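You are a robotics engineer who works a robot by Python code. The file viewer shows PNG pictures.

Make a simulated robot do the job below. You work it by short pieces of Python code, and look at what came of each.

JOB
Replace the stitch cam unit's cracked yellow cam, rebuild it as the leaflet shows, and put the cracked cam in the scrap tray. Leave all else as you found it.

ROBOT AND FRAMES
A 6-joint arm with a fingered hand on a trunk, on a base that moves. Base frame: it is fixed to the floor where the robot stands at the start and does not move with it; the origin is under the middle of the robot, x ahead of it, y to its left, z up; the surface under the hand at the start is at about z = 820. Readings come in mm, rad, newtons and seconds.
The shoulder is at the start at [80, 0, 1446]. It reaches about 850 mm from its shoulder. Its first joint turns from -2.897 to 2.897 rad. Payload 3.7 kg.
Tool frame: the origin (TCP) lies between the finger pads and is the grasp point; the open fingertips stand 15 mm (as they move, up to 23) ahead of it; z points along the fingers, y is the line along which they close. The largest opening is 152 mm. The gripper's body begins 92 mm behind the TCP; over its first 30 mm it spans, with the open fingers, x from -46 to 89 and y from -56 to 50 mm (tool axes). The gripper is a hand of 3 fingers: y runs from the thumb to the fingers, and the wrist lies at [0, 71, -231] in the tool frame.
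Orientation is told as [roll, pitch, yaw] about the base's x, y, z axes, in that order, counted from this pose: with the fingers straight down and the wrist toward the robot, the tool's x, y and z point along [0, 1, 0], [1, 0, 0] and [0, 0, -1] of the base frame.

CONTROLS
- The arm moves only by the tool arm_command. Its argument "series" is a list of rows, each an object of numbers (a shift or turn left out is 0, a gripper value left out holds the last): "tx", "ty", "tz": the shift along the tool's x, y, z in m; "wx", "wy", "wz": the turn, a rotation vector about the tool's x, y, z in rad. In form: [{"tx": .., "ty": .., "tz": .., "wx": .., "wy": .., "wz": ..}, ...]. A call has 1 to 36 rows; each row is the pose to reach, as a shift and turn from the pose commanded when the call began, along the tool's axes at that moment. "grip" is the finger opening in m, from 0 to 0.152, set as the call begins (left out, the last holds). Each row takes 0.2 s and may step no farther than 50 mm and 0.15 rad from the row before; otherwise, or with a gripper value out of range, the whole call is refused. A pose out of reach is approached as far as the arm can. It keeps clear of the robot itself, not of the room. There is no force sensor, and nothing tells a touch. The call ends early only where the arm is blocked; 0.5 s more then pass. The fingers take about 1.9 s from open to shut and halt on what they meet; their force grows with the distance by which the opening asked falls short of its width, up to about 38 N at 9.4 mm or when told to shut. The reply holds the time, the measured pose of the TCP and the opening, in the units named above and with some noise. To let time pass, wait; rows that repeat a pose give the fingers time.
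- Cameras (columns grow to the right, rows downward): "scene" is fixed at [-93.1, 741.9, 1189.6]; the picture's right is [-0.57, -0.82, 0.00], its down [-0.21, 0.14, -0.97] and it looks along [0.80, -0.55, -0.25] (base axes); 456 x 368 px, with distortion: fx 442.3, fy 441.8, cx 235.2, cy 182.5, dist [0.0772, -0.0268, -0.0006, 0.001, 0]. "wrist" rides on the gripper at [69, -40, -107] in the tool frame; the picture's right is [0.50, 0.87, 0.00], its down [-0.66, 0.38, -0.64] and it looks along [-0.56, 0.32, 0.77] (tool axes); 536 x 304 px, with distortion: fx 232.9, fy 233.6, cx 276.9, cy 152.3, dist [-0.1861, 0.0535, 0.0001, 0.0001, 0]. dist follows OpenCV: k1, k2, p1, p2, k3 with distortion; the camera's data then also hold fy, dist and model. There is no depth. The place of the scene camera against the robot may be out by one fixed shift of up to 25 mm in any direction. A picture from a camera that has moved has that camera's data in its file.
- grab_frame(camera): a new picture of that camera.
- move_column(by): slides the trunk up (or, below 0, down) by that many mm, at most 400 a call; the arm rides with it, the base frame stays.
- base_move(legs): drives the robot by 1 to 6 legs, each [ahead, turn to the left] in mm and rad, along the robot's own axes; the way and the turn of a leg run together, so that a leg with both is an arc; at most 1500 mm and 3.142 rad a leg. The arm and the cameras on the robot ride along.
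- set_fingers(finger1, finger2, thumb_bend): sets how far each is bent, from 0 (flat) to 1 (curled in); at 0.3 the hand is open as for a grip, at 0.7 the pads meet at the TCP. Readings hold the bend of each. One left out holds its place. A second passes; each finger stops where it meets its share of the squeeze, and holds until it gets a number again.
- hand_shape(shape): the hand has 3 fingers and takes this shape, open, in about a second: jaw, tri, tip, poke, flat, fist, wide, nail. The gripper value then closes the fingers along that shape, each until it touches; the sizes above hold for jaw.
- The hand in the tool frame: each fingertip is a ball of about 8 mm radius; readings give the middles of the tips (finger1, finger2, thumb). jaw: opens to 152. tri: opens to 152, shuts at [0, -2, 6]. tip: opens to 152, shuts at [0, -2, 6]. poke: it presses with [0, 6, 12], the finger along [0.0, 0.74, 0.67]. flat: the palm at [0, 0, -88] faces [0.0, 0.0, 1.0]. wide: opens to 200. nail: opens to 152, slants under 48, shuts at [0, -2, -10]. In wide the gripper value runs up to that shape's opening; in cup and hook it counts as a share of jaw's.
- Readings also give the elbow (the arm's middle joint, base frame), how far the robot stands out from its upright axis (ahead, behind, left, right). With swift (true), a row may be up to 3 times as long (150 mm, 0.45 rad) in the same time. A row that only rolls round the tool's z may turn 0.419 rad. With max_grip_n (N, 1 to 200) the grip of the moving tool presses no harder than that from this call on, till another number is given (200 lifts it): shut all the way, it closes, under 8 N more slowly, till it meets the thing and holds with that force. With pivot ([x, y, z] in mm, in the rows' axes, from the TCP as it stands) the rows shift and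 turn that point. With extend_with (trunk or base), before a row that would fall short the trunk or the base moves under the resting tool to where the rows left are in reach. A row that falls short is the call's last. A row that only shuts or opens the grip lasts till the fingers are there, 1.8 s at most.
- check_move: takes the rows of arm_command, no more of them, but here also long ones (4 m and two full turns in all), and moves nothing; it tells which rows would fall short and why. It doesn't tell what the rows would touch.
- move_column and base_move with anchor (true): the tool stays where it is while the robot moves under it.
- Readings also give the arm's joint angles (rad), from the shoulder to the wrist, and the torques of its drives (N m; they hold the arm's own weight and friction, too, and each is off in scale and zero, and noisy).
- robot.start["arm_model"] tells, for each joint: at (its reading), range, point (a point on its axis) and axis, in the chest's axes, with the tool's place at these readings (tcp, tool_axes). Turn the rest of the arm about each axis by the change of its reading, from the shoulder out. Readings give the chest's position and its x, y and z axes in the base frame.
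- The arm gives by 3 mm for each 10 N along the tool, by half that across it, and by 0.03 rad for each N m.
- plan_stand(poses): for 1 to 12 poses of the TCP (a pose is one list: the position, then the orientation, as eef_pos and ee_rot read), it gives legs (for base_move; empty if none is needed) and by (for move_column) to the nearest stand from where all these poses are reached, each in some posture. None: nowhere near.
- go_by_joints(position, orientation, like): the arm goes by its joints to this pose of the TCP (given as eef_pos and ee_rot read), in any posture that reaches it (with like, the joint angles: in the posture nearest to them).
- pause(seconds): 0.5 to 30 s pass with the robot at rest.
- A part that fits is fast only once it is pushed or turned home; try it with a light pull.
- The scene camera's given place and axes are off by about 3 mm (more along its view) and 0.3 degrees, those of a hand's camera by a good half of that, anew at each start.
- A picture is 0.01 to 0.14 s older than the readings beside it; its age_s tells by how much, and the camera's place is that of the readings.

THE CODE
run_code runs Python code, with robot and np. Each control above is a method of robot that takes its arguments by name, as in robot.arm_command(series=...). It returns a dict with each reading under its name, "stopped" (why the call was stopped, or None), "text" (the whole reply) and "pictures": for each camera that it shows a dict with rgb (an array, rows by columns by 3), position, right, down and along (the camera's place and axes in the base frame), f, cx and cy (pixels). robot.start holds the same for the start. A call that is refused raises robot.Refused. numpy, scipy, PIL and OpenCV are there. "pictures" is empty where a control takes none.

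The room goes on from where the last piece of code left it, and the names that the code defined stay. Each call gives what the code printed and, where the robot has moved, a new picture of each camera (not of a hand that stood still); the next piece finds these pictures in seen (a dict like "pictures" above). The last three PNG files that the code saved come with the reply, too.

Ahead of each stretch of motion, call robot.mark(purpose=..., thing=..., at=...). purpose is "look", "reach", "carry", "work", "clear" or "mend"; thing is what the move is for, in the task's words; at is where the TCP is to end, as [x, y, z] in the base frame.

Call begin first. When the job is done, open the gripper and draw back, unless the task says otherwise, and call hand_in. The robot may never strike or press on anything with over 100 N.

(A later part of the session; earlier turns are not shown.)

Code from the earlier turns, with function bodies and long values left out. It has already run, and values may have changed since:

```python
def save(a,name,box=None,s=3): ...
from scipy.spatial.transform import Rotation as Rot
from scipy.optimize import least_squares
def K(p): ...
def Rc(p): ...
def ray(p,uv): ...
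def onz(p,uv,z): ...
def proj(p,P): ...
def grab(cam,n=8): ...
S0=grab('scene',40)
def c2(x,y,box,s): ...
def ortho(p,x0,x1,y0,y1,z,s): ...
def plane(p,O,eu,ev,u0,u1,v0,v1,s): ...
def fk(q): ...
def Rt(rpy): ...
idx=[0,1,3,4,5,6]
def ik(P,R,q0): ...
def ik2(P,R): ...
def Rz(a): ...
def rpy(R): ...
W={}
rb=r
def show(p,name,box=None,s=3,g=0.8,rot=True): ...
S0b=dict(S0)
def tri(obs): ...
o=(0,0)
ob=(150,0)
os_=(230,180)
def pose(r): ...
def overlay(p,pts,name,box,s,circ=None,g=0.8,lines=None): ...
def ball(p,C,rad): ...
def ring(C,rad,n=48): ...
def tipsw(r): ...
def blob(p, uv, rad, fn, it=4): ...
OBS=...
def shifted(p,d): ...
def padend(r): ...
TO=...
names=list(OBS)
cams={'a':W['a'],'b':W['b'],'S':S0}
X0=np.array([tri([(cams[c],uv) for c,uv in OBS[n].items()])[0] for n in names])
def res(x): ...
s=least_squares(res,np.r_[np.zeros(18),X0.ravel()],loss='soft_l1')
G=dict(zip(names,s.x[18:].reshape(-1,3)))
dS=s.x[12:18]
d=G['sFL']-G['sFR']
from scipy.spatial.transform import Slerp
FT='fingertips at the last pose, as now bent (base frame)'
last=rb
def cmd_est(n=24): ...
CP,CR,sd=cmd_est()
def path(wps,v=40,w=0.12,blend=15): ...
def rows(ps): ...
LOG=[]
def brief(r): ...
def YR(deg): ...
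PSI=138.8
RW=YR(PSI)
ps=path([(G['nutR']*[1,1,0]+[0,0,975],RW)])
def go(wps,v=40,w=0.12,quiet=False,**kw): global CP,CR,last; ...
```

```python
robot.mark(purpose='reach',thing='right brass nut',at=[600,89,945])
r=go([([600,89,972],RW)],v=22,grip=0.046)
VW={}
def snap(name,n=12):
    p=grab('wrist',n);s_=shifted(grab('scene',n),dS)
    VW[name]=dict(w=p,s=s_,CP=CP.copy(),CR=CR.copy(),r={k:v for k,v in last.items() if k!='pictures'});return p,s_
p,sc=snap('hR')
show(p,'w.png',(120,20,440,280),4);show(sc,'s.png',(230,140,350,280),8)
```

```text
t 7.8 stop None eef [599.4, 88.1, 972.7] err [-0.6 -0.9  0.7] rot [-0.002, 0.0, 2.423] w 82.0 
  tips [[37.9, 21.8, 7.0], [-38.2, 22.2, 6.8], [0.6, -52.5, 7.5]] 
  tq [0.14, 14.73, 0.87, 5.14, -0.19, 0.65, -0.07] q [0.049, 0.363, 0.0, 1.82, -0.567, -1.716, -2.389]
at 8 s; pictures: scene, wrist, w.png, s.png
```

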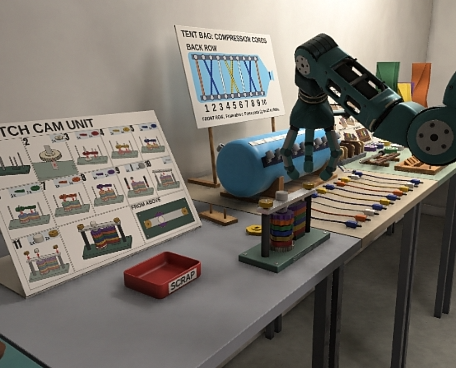

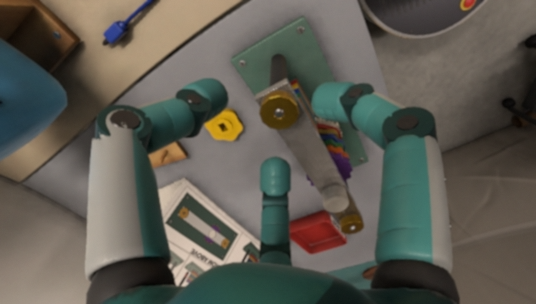

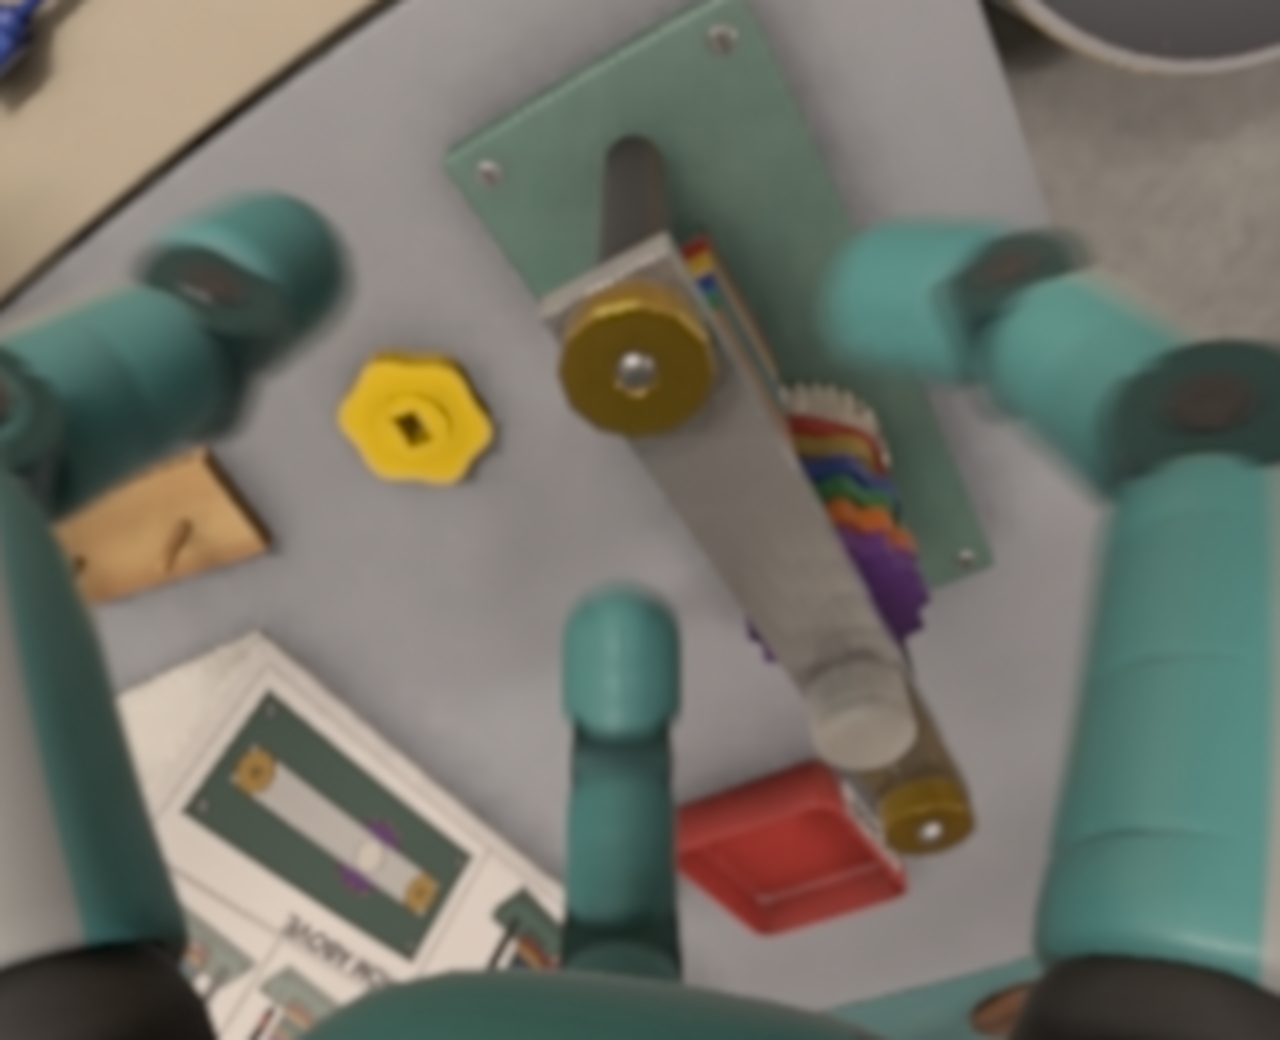

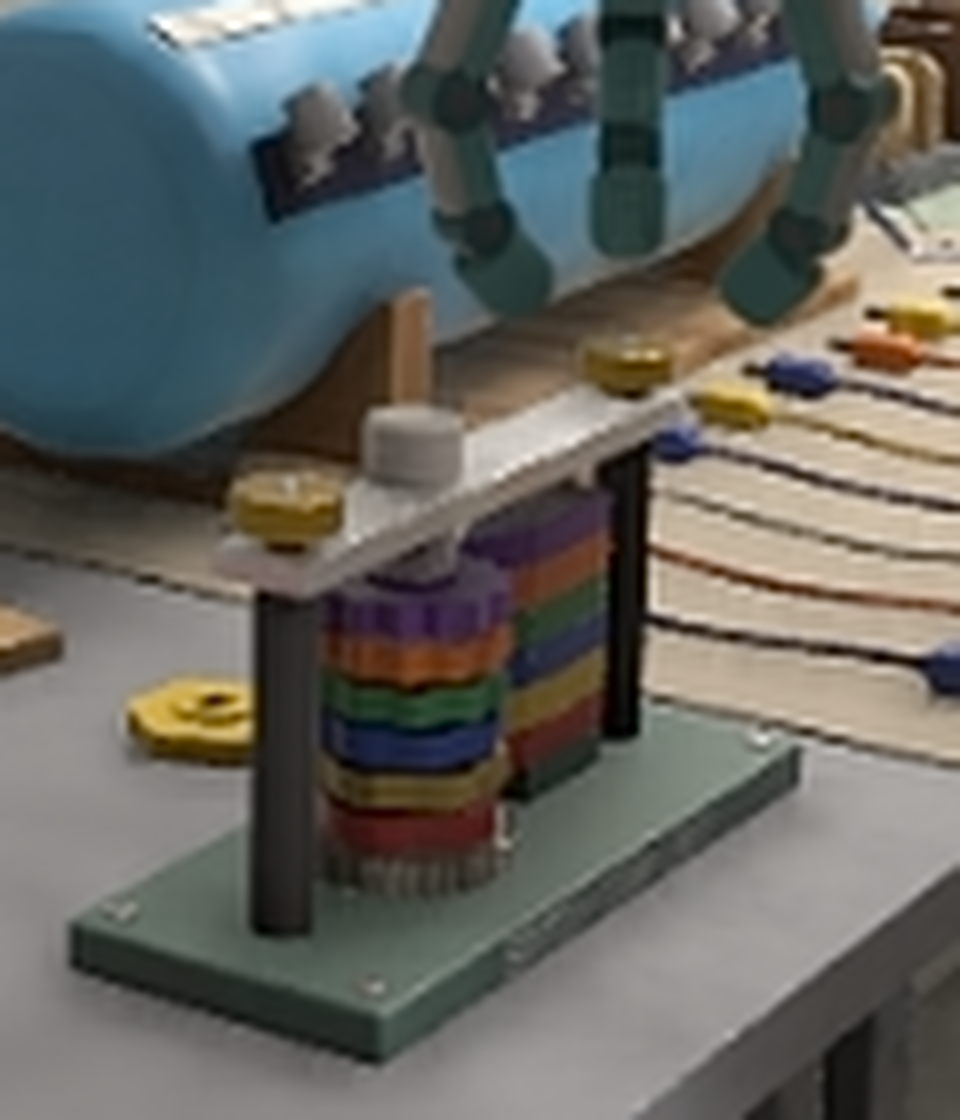

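```python
p,sc=snap('hR')
print(p['position'],CP, CR.T@(p['position']-CP))
print(robot.check_move(series=[{'tz':0}])[FT], (np.array(robot.check_move(series=[{'tz':0}])[FT])-CP)@CR)
overlay(p,np.array(list(G.values())),'w.png',(120,20,440,280),4,lines=[ring(G['nutR'],13),ring(G['nutL'],13),ring(G['cap'],12)])
overlay(sc,np.array(list(G.values())),'s.png',(230,140,350,280),8,lines=[ring(G['nutR'],13),ring(G['nutL'],13),ring(G['cap'],12)]);
```

```text
[ 584.3    9.9 1078.4] [600.  89. 972.] [  69.86  -40.29 -106.4 ]
[[570.0, 79.0, 966.0], [606.0, 119.0, 966.0], [628.0, 64.0, 966.0]] [[ 27.28  15.99   6.  ]
 [-26.52  15.25   6.  ]
 [  0.37 -37.53   6.  ]]
at 8 s; pictures: scene, wrist, w.png, s.png
```

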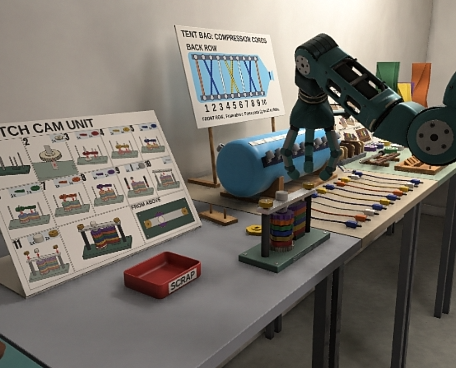

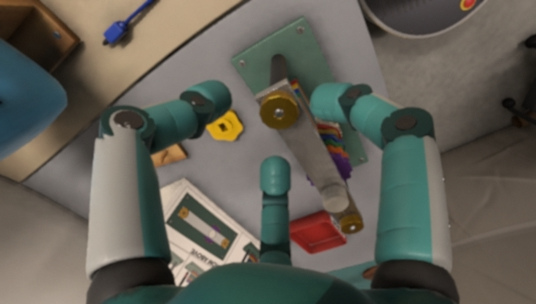

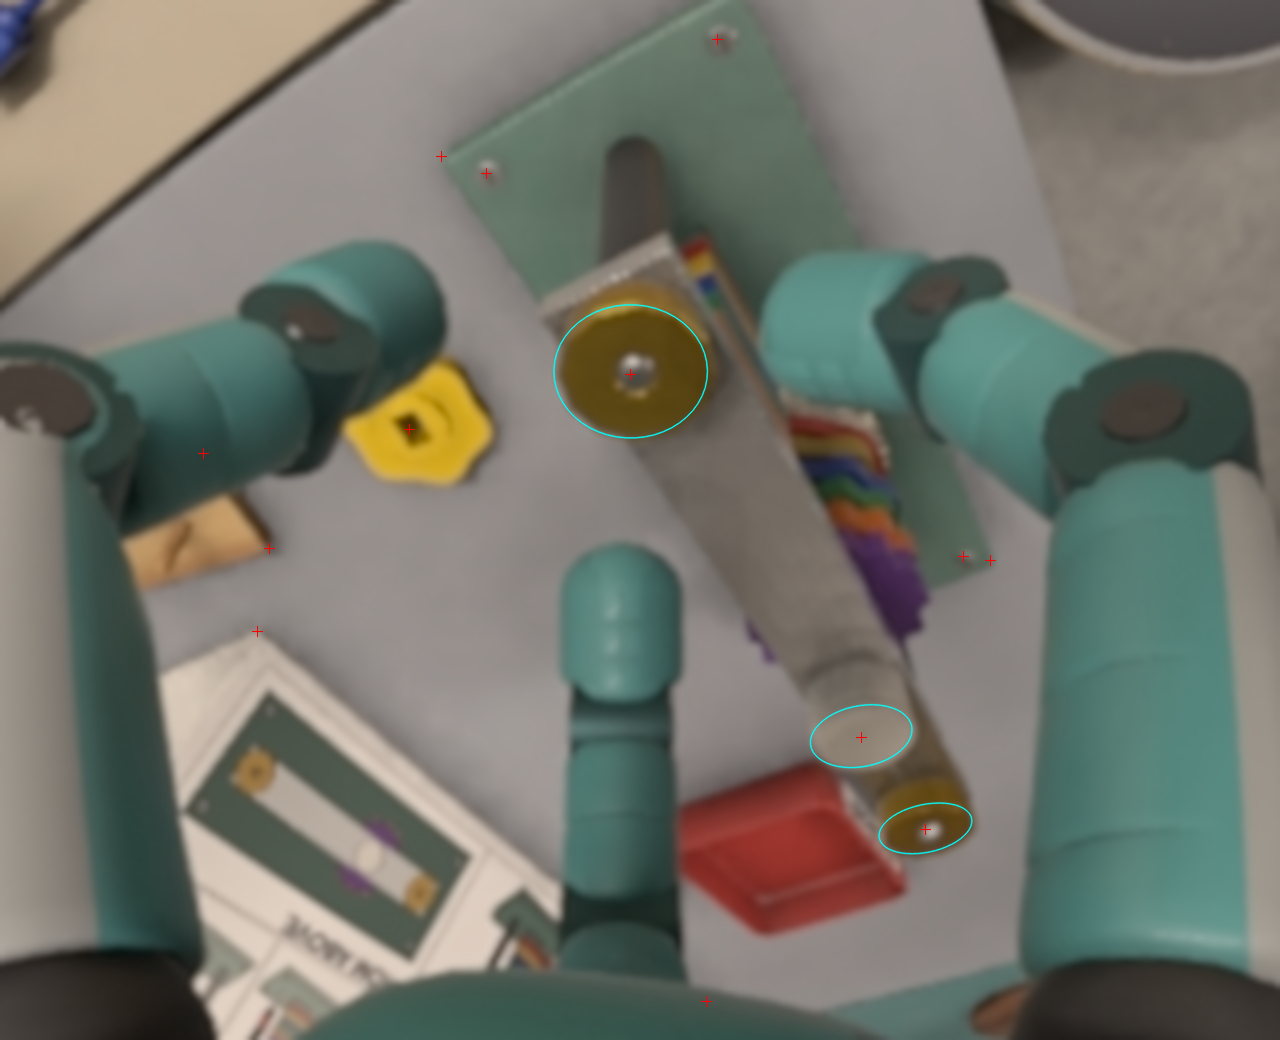

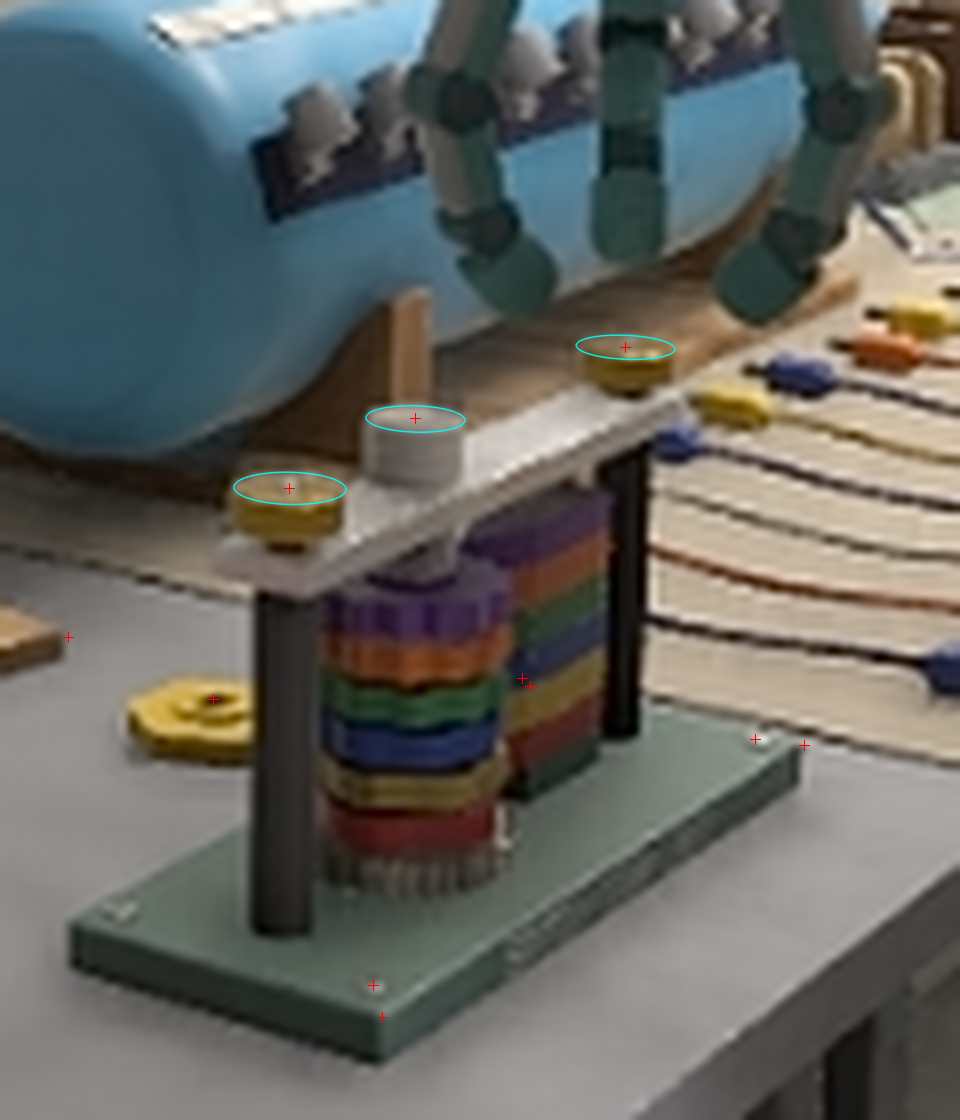

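```python
print((np.array(robot.check_move(series=[{'tz':0}])[FT])-CP)@CR)
r=go([([598.7,89.5,945],RW)],v=12)
p,sc=snap('aR');show(p,'w0.png',(196,60,356,220),6)
r=go([],grip=0.0,max_grip_n=20)
p,sc=snap('gR')
show(p,'w.png',(196,60,356,220),6);show(sc,'s.png',(250,150,350,230),10)
```

```text
[[ 27.28  15.99   6.  ]
 [-26.52  15.25   6.  ]
 [  0.37 -37.53   6.  ]]
t 9.4 stop None eef [598.1, 88.7, 946.3] err [-0.6 -0.8  1.3] rot [-0.002, -0.002, 2.423] w 46.7 
  tips [[26.4, 14.9, 6.2], [-24.4, 14.3, 5.4], [-0.1, -31.3, 6.4]] 
  tq [-0.57, 14.16, 0.66, 5.27, -0.05, 0.48, -0.05] q [0.047, 0.33, 0.0, 1.768, -0.562, -1.642, -2.342]
t 11.5 stop None eef [598.1, 88.5, 945.8] err [-0.6 -1.   0.8] rot [-0.002, -0.002, 2.425] w 23.8 
  tips [[16.0, 8.4, 4.9], [-18.2, 10.2, 5.5], [-0.5, -15.9, 5.7]] 
  tq [-0.95, 15.59, 0.22, 6.09, -0.13, 0.71, -0.02] q [0.047, 0.328, 0.0, 1.768, -0.56, -1.641, -2.342]
at 11 s; pictures: scene, wrist, w0.png, w.png, s.png
```

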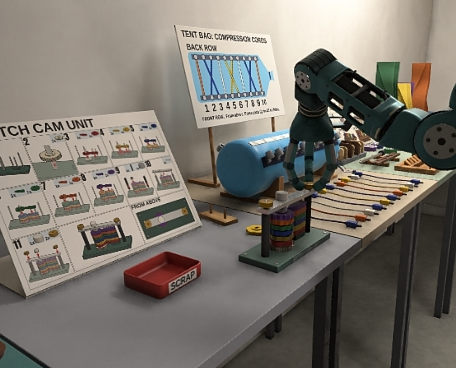

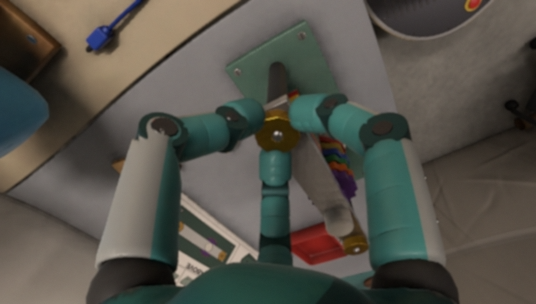

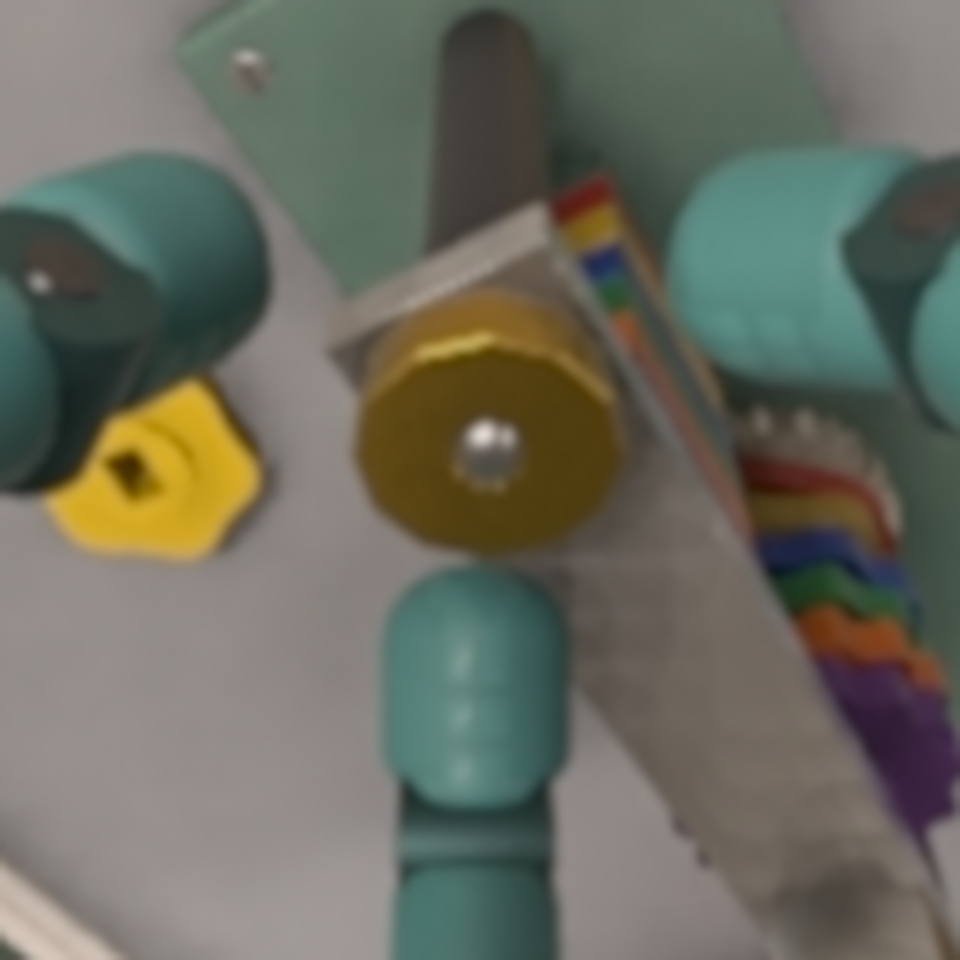

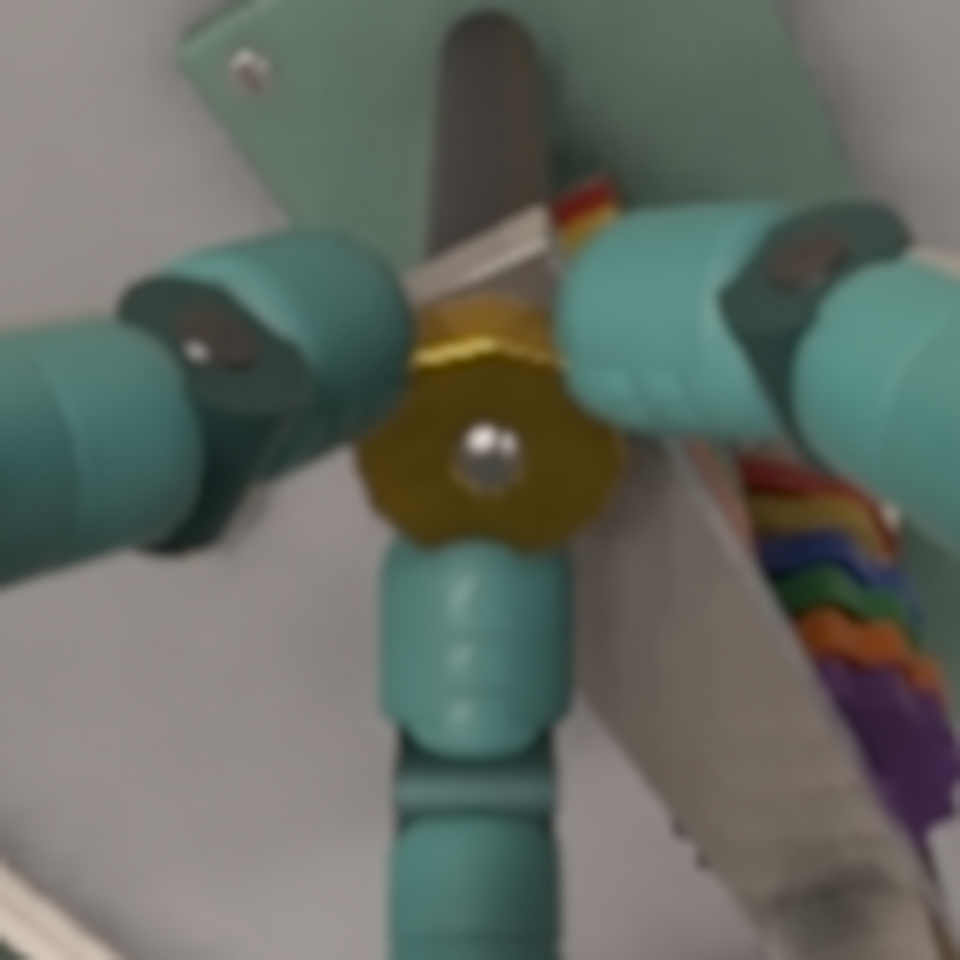

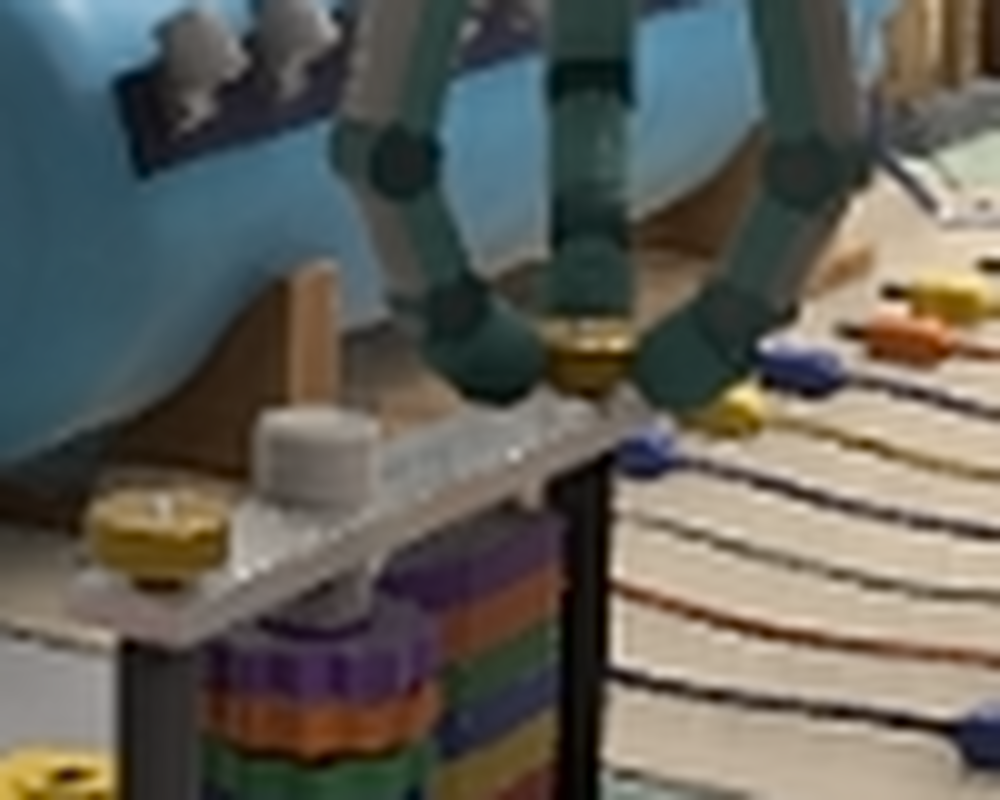

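```python
robot.mark(purpose='work',thing='right brass nut',at=[598.7,89.5,951])
r=go([([598.7,89.5,951],RW)],v=2)
p,sc=snap('pR')
show(p,'w.png',(196,60,356,220),6);show(sc,'s.png',(250,150,350,230),10)
```

```text
t 12.4 stop None eef [598.1, 88.3, 946.8] err [-0.6 -1.2 -4.2] rot [0.002, -0.001, 2.424] w 23.6 
  tips [[15.2, 9.2, 4.9], [-18.2, 10.2, 5.5], [0.0, -15.0, 5.5]] 
  tq [-0.59, 20.6, -0.01, 9.81, -0.43, 1.31, -0.03] q [0.047, 0.33, 0.0, 1.773, -0.56, -1.648, -2.347]
at 12 s; pictures: scene, wrist, w.png, s.png
```

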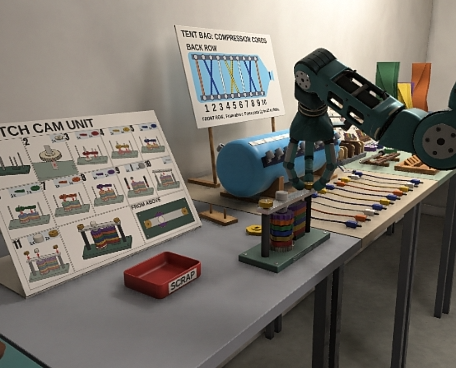

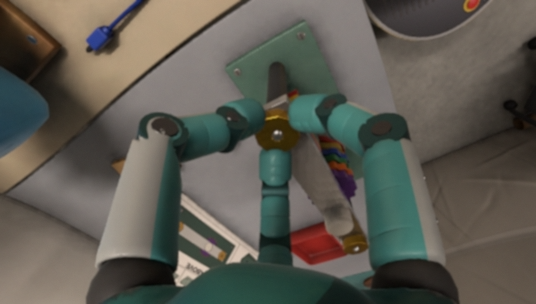

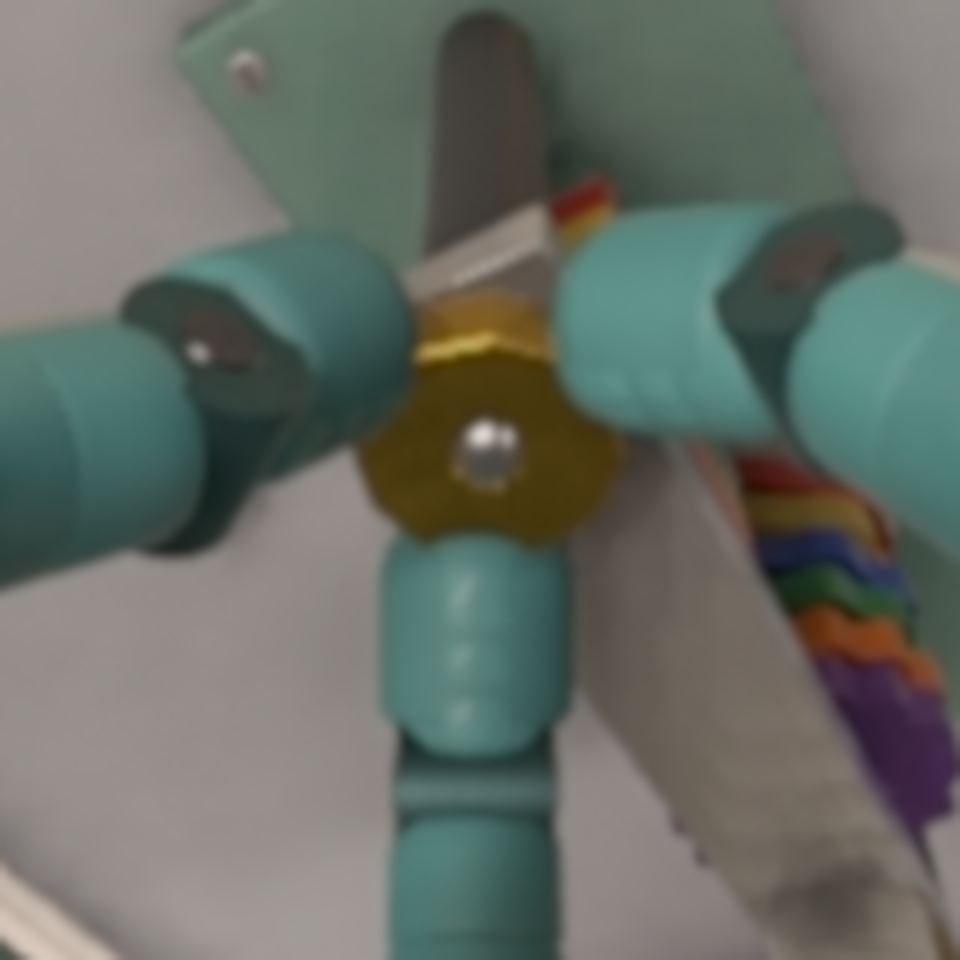

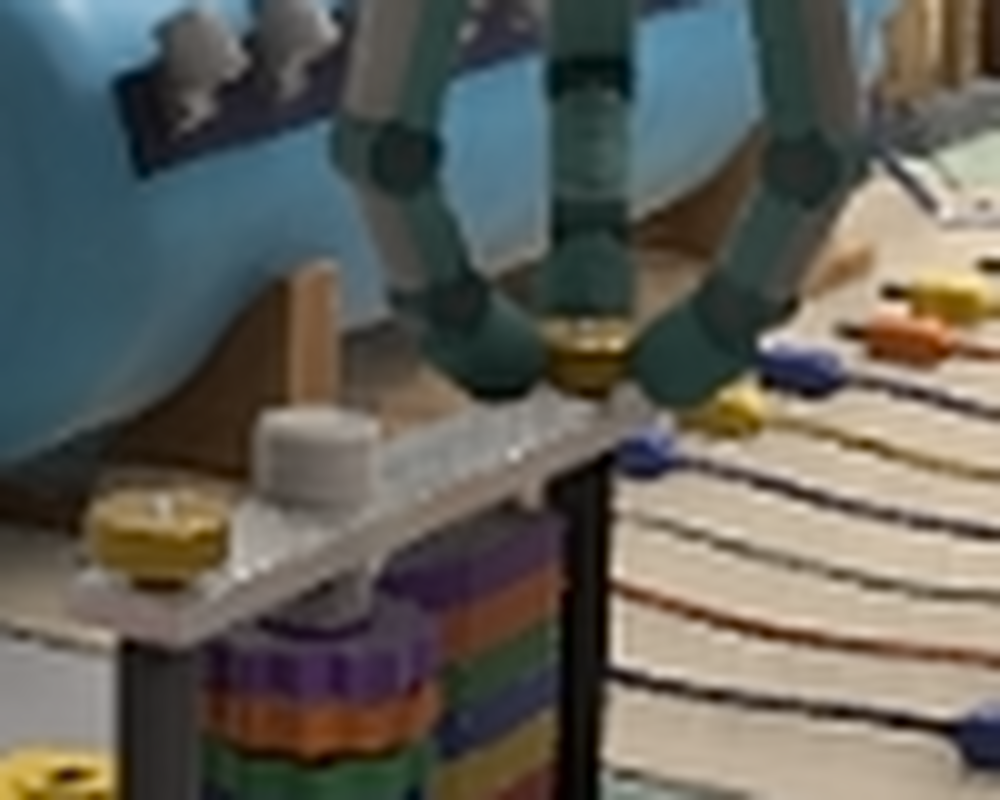

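```python
def jac(q):
    p,R,pts=fk(q);J=np.zeros((6,7))
    for i in idx:
        d=np.zeros(7);d[i]=1e-5;p2,R2,_=fk(q+d)
        J[:3,i]=(p2-p)/1e-5/1e3;J[3:,i]=Rot.from_matrix(R2@R.T).as_rotvec()/1e-5
    return J[:,idx]
def force(r,r0):
    J=jac(np.array(r['joint angles']));dt=(np.array(r['joint torques'])-r0['joint torques'])[idx]
    w=np.array([1/.4,1/.4,1/.3,1/.1,1/.1,1/.05])
    return Rz(0.3)@np.linalg.lstsq(J[:3].T*w[:,None],dt*w,rcond=None)[0]
print(force(last,VW['aR']['r']))
r=go([([598.7,89.5,954],RW)],v=1.5)
print(force(last,VW['aR']['r']))
p,sc=snap('pR2')
show(p,'w.png',(196,60,356,220),6);show(sc,'s.png',(250,150,350,230),10)
```

```text
[-0.05  1.14 15.19]
t 13.2 stop None eef [598.3, 87.9, 948.3] err [-0.4 -1.6 -5.7] rot [0.004, -0.002, 2.424] w 22.8 
  tips [[15.8, 9.2, 6.4], [-18.2, 10.2, 5.5], [0.0, -15.0, 5.5]] 
  tq [-1.31, 24.61, 0.2, 11.84, -0.47, 2.13, 0.21] q [0.047, 0.332, 0.0, 1.773, -0.562, -1.653, -2.349]
[ 2.13  2.78 21.72]
at 13 s; pictures: scene, wrist, w.png, s.png
```

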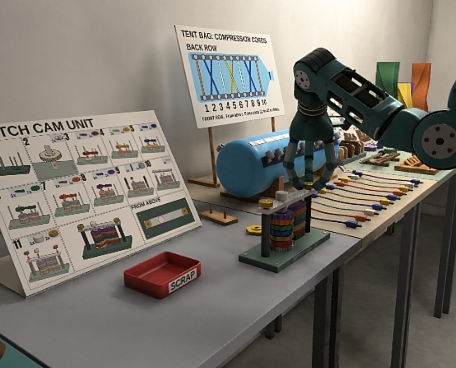

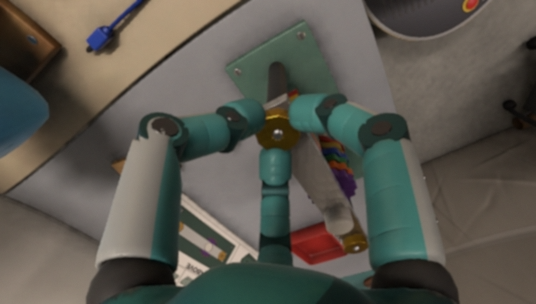

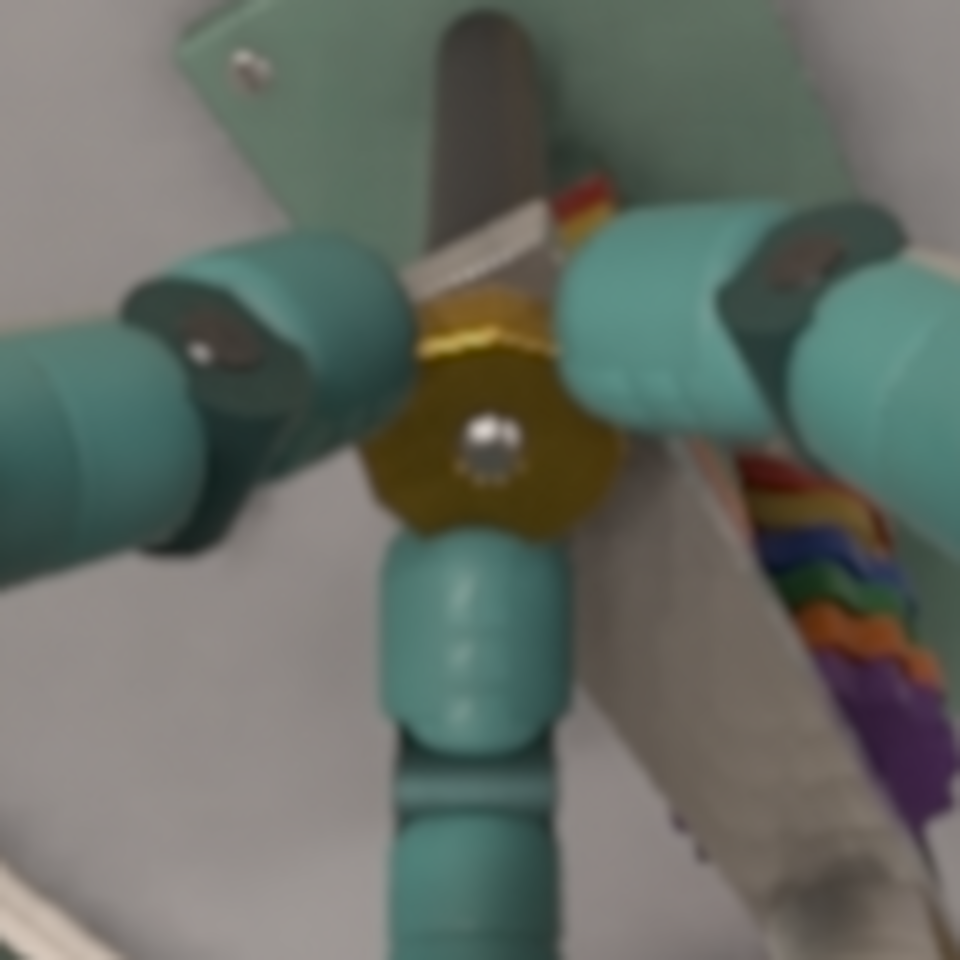

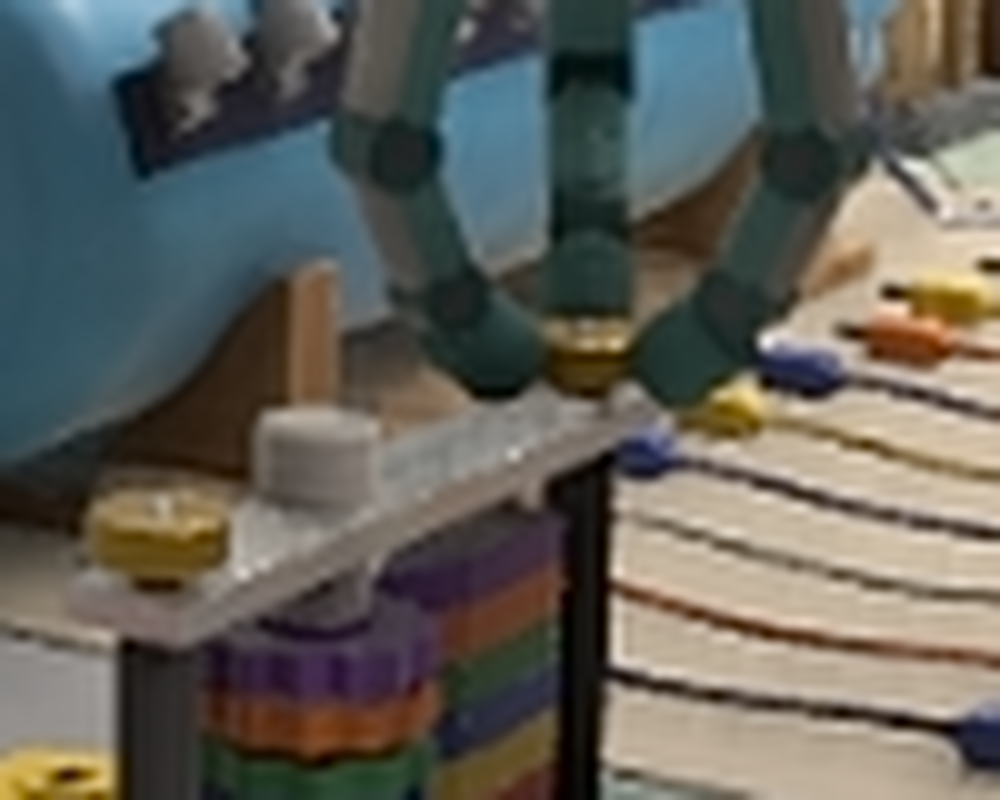

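```python
def cen(r):
    t=np.array(r['fingertips']);rr=np.hypot(t[:,0],t[:,1]);U=np.array([[.866,.5],[-.866,.5],[0,-1]])
    return (2/3)*rr@U,rr.mean()
off=np.r_[cen(last)[0],0];print(off)
NC=CP+CR@off;print(NC)
def about(C,off,deg,z): 
    R=YR(deg);P=C-R@off;return (np.array([P[0],P[1],z]),R)
print([ (y,robot.check_move(series=rows([about(NC,off,y,948)])).get('would fall short','ok')[:40]) for y in(60,70,80,90,170,175,180,185)])
robot.mark(purpose='work',thing='right brass nut',at=[599,93,948])
r=go([about(NC,off,PSI,948)+(6,)]+[about(NC,off,y,948) for y in(150,162,175)],w=0.13)
print(force(last,VW['aR']['r']))
p,sc=snap('tR')
show(p,'w.png',(196,60,356,220),6);show(sc,'s.png',(250,150,350,230),10)
```

```text
[-1.49  3.05  0.  ]
[597.39  92.63 954.  ]
[(60, 'row 1 (row 1: joint 5 at its end (1 is a'), (70, 'row 1 (row 1: joint 5 at its end (1 is a'), (80, 'row 1 (row 1: joint 5 at its end (1 is a'), (90, 'row 1 (row 1: joint 5 at its end (1 is a'), (170, 'ok'), (175, 'ok'), (180, 'ok'), (185, 'row 1 (row 1: joint 6 at its end (1 is a')]
t 14.9 stop None eef [599.5, 89.2, 946.8] err [-0.79 -1.68 -1.2 ] rot [0.006, 0.0, 3.055] w 21.8 
  tips [[15.8, 9.2, 6.4], [-18.2, 10.2, 5.5], [0.0, -15.0, 5.5]] 
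  tq [-0.87, 17.68, 0.0, 8.3, 0.18, 2.19, 0.04] q [0.138, 0.269, 0.0, 1.862, -0.168, -1.452, -2.93]
[5.15 1.39 5.39]
at 15 s; pictures: scene, wrist, w.png, s.png
```

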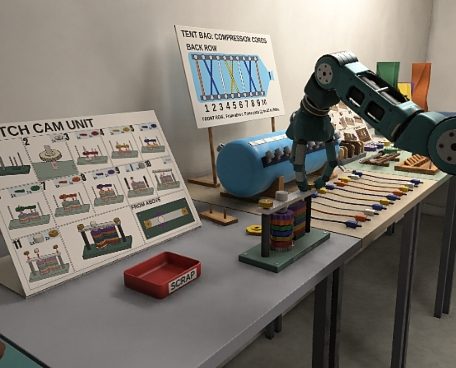

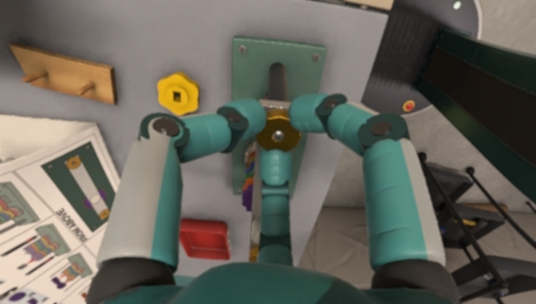

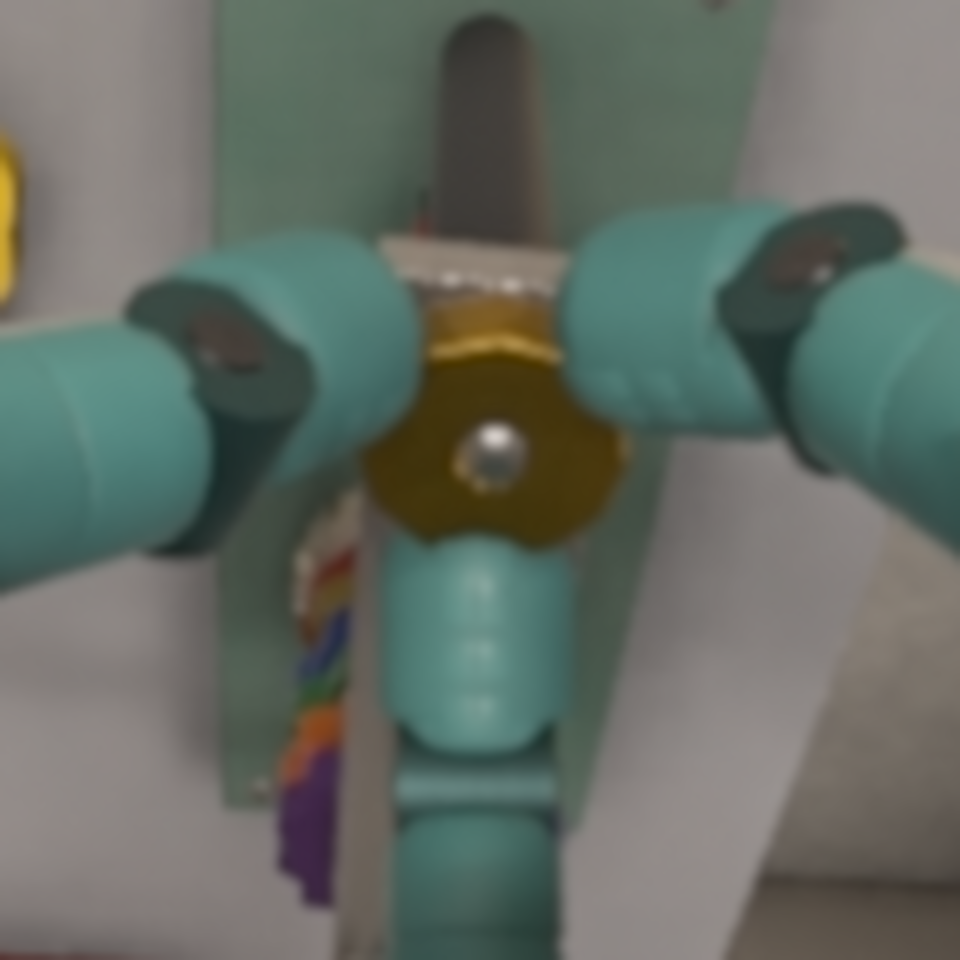

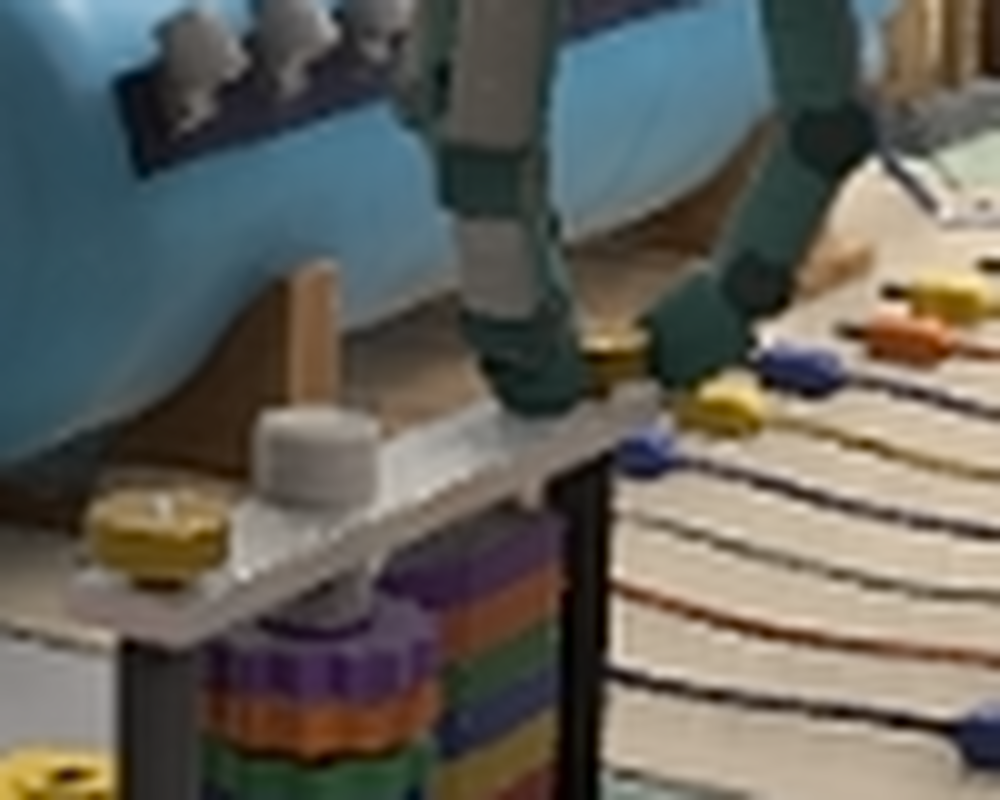

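```python
print([ (y,robot.check_move(series=rows([about(NC,off,y,945)])).get('would fall short','ok')[:30]) for y in(92,96,100,104,108,112)])
AZ=np.radians(108.75);ev_=np.array([np.cos(AZ),np.sin(AZ),0]);eu_=np.array([np.sin(AZ),-np.cos(AZ),0])
def U(u,v,z,O=None):
    O=G['nutR'] if O is None else O
    return np.array([O[0],O[1],0])+u*eu_+v*ev_+[0,0,z]
def rect(u0,u1,v0,v1,z,O=None):
    c=[U(u0,v0,z,O),U(u1,v0,z,O),U(u1,v1,z,O),U(u0,v1,z,O),U(u0,v0,z,O)]
    return np.vstack([np.linspace(c[i],c[i+1],12) for i in range(4)])
SC=shifted(S0b,dS)
L=[rect(-13,13,-12,176,928.5),rect(-13,13,-12,176,922.5),ring(U(0,164,941.5),13),ring(U(0,164,932.5),13),ring(U(0,164,928.5),7),ring(U(0,108,946),12),ring(U(0,108,928.5),12),rect(-45,45,-28,192,830.3),rect(-45,45,-28,192,818.5)]
overlay(SC,None,'s.png',(232,182,337,277),13,lines=L)
overlay(VW['hR']['w'],None,'w.png',(200,10,400,250),5,lines=L);
for Z in(-442,-490,-535):
    for X in(515,510):
        print(Z,X,[y for y in range(50,180,5) if ik2(np.array([X,0,Z]),YR(y))[1]<.1])
```

```text
[(92, 'row 1 (row 1: joint 5 at its e'), (96, 'ok'), (100, 'ok'), (104, 'ok'), (108, 'ok'), (112, 'ok')]
-442 515 [90, 95, 100, 105, 110, 115, 120, 125, 130, 135, 140, 145, 150, 155, 160, 165, 170]
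-442 510 [90, 95, 100, 105, 110, 115, 120, 125, 130, 135, 140, 145, 150, 155, 160, 165, 170]
-490 515 [75, 80, 85, 90, 95, 100, 105, 110, 115, 120, 125, 130, 135, 140, 145, 150, 155, 160, 165, 170]
-490 510 [80, 85, 90, 95, 100, 105, 110, 115, 120, 125, 130, 135, 140, 145, 150, 155, 160, 165, 170]
-535 515 [55, 60, 65, 70, 75, 80, 85, 90, 95, 100, 105, 110, 115, 120, 125, 130, 135, 140, 145, 150, 155, 160, 165, 170]
-535 510 [60, 65, 70, 75, 80, 85, 90, 95, 100, 105, 110, 115, 120, 125, 130, 135, 140, 145, 150, 155, 160, 165, 170]
at 15 s; pictures: scene, wrist, s.png, w.png
```

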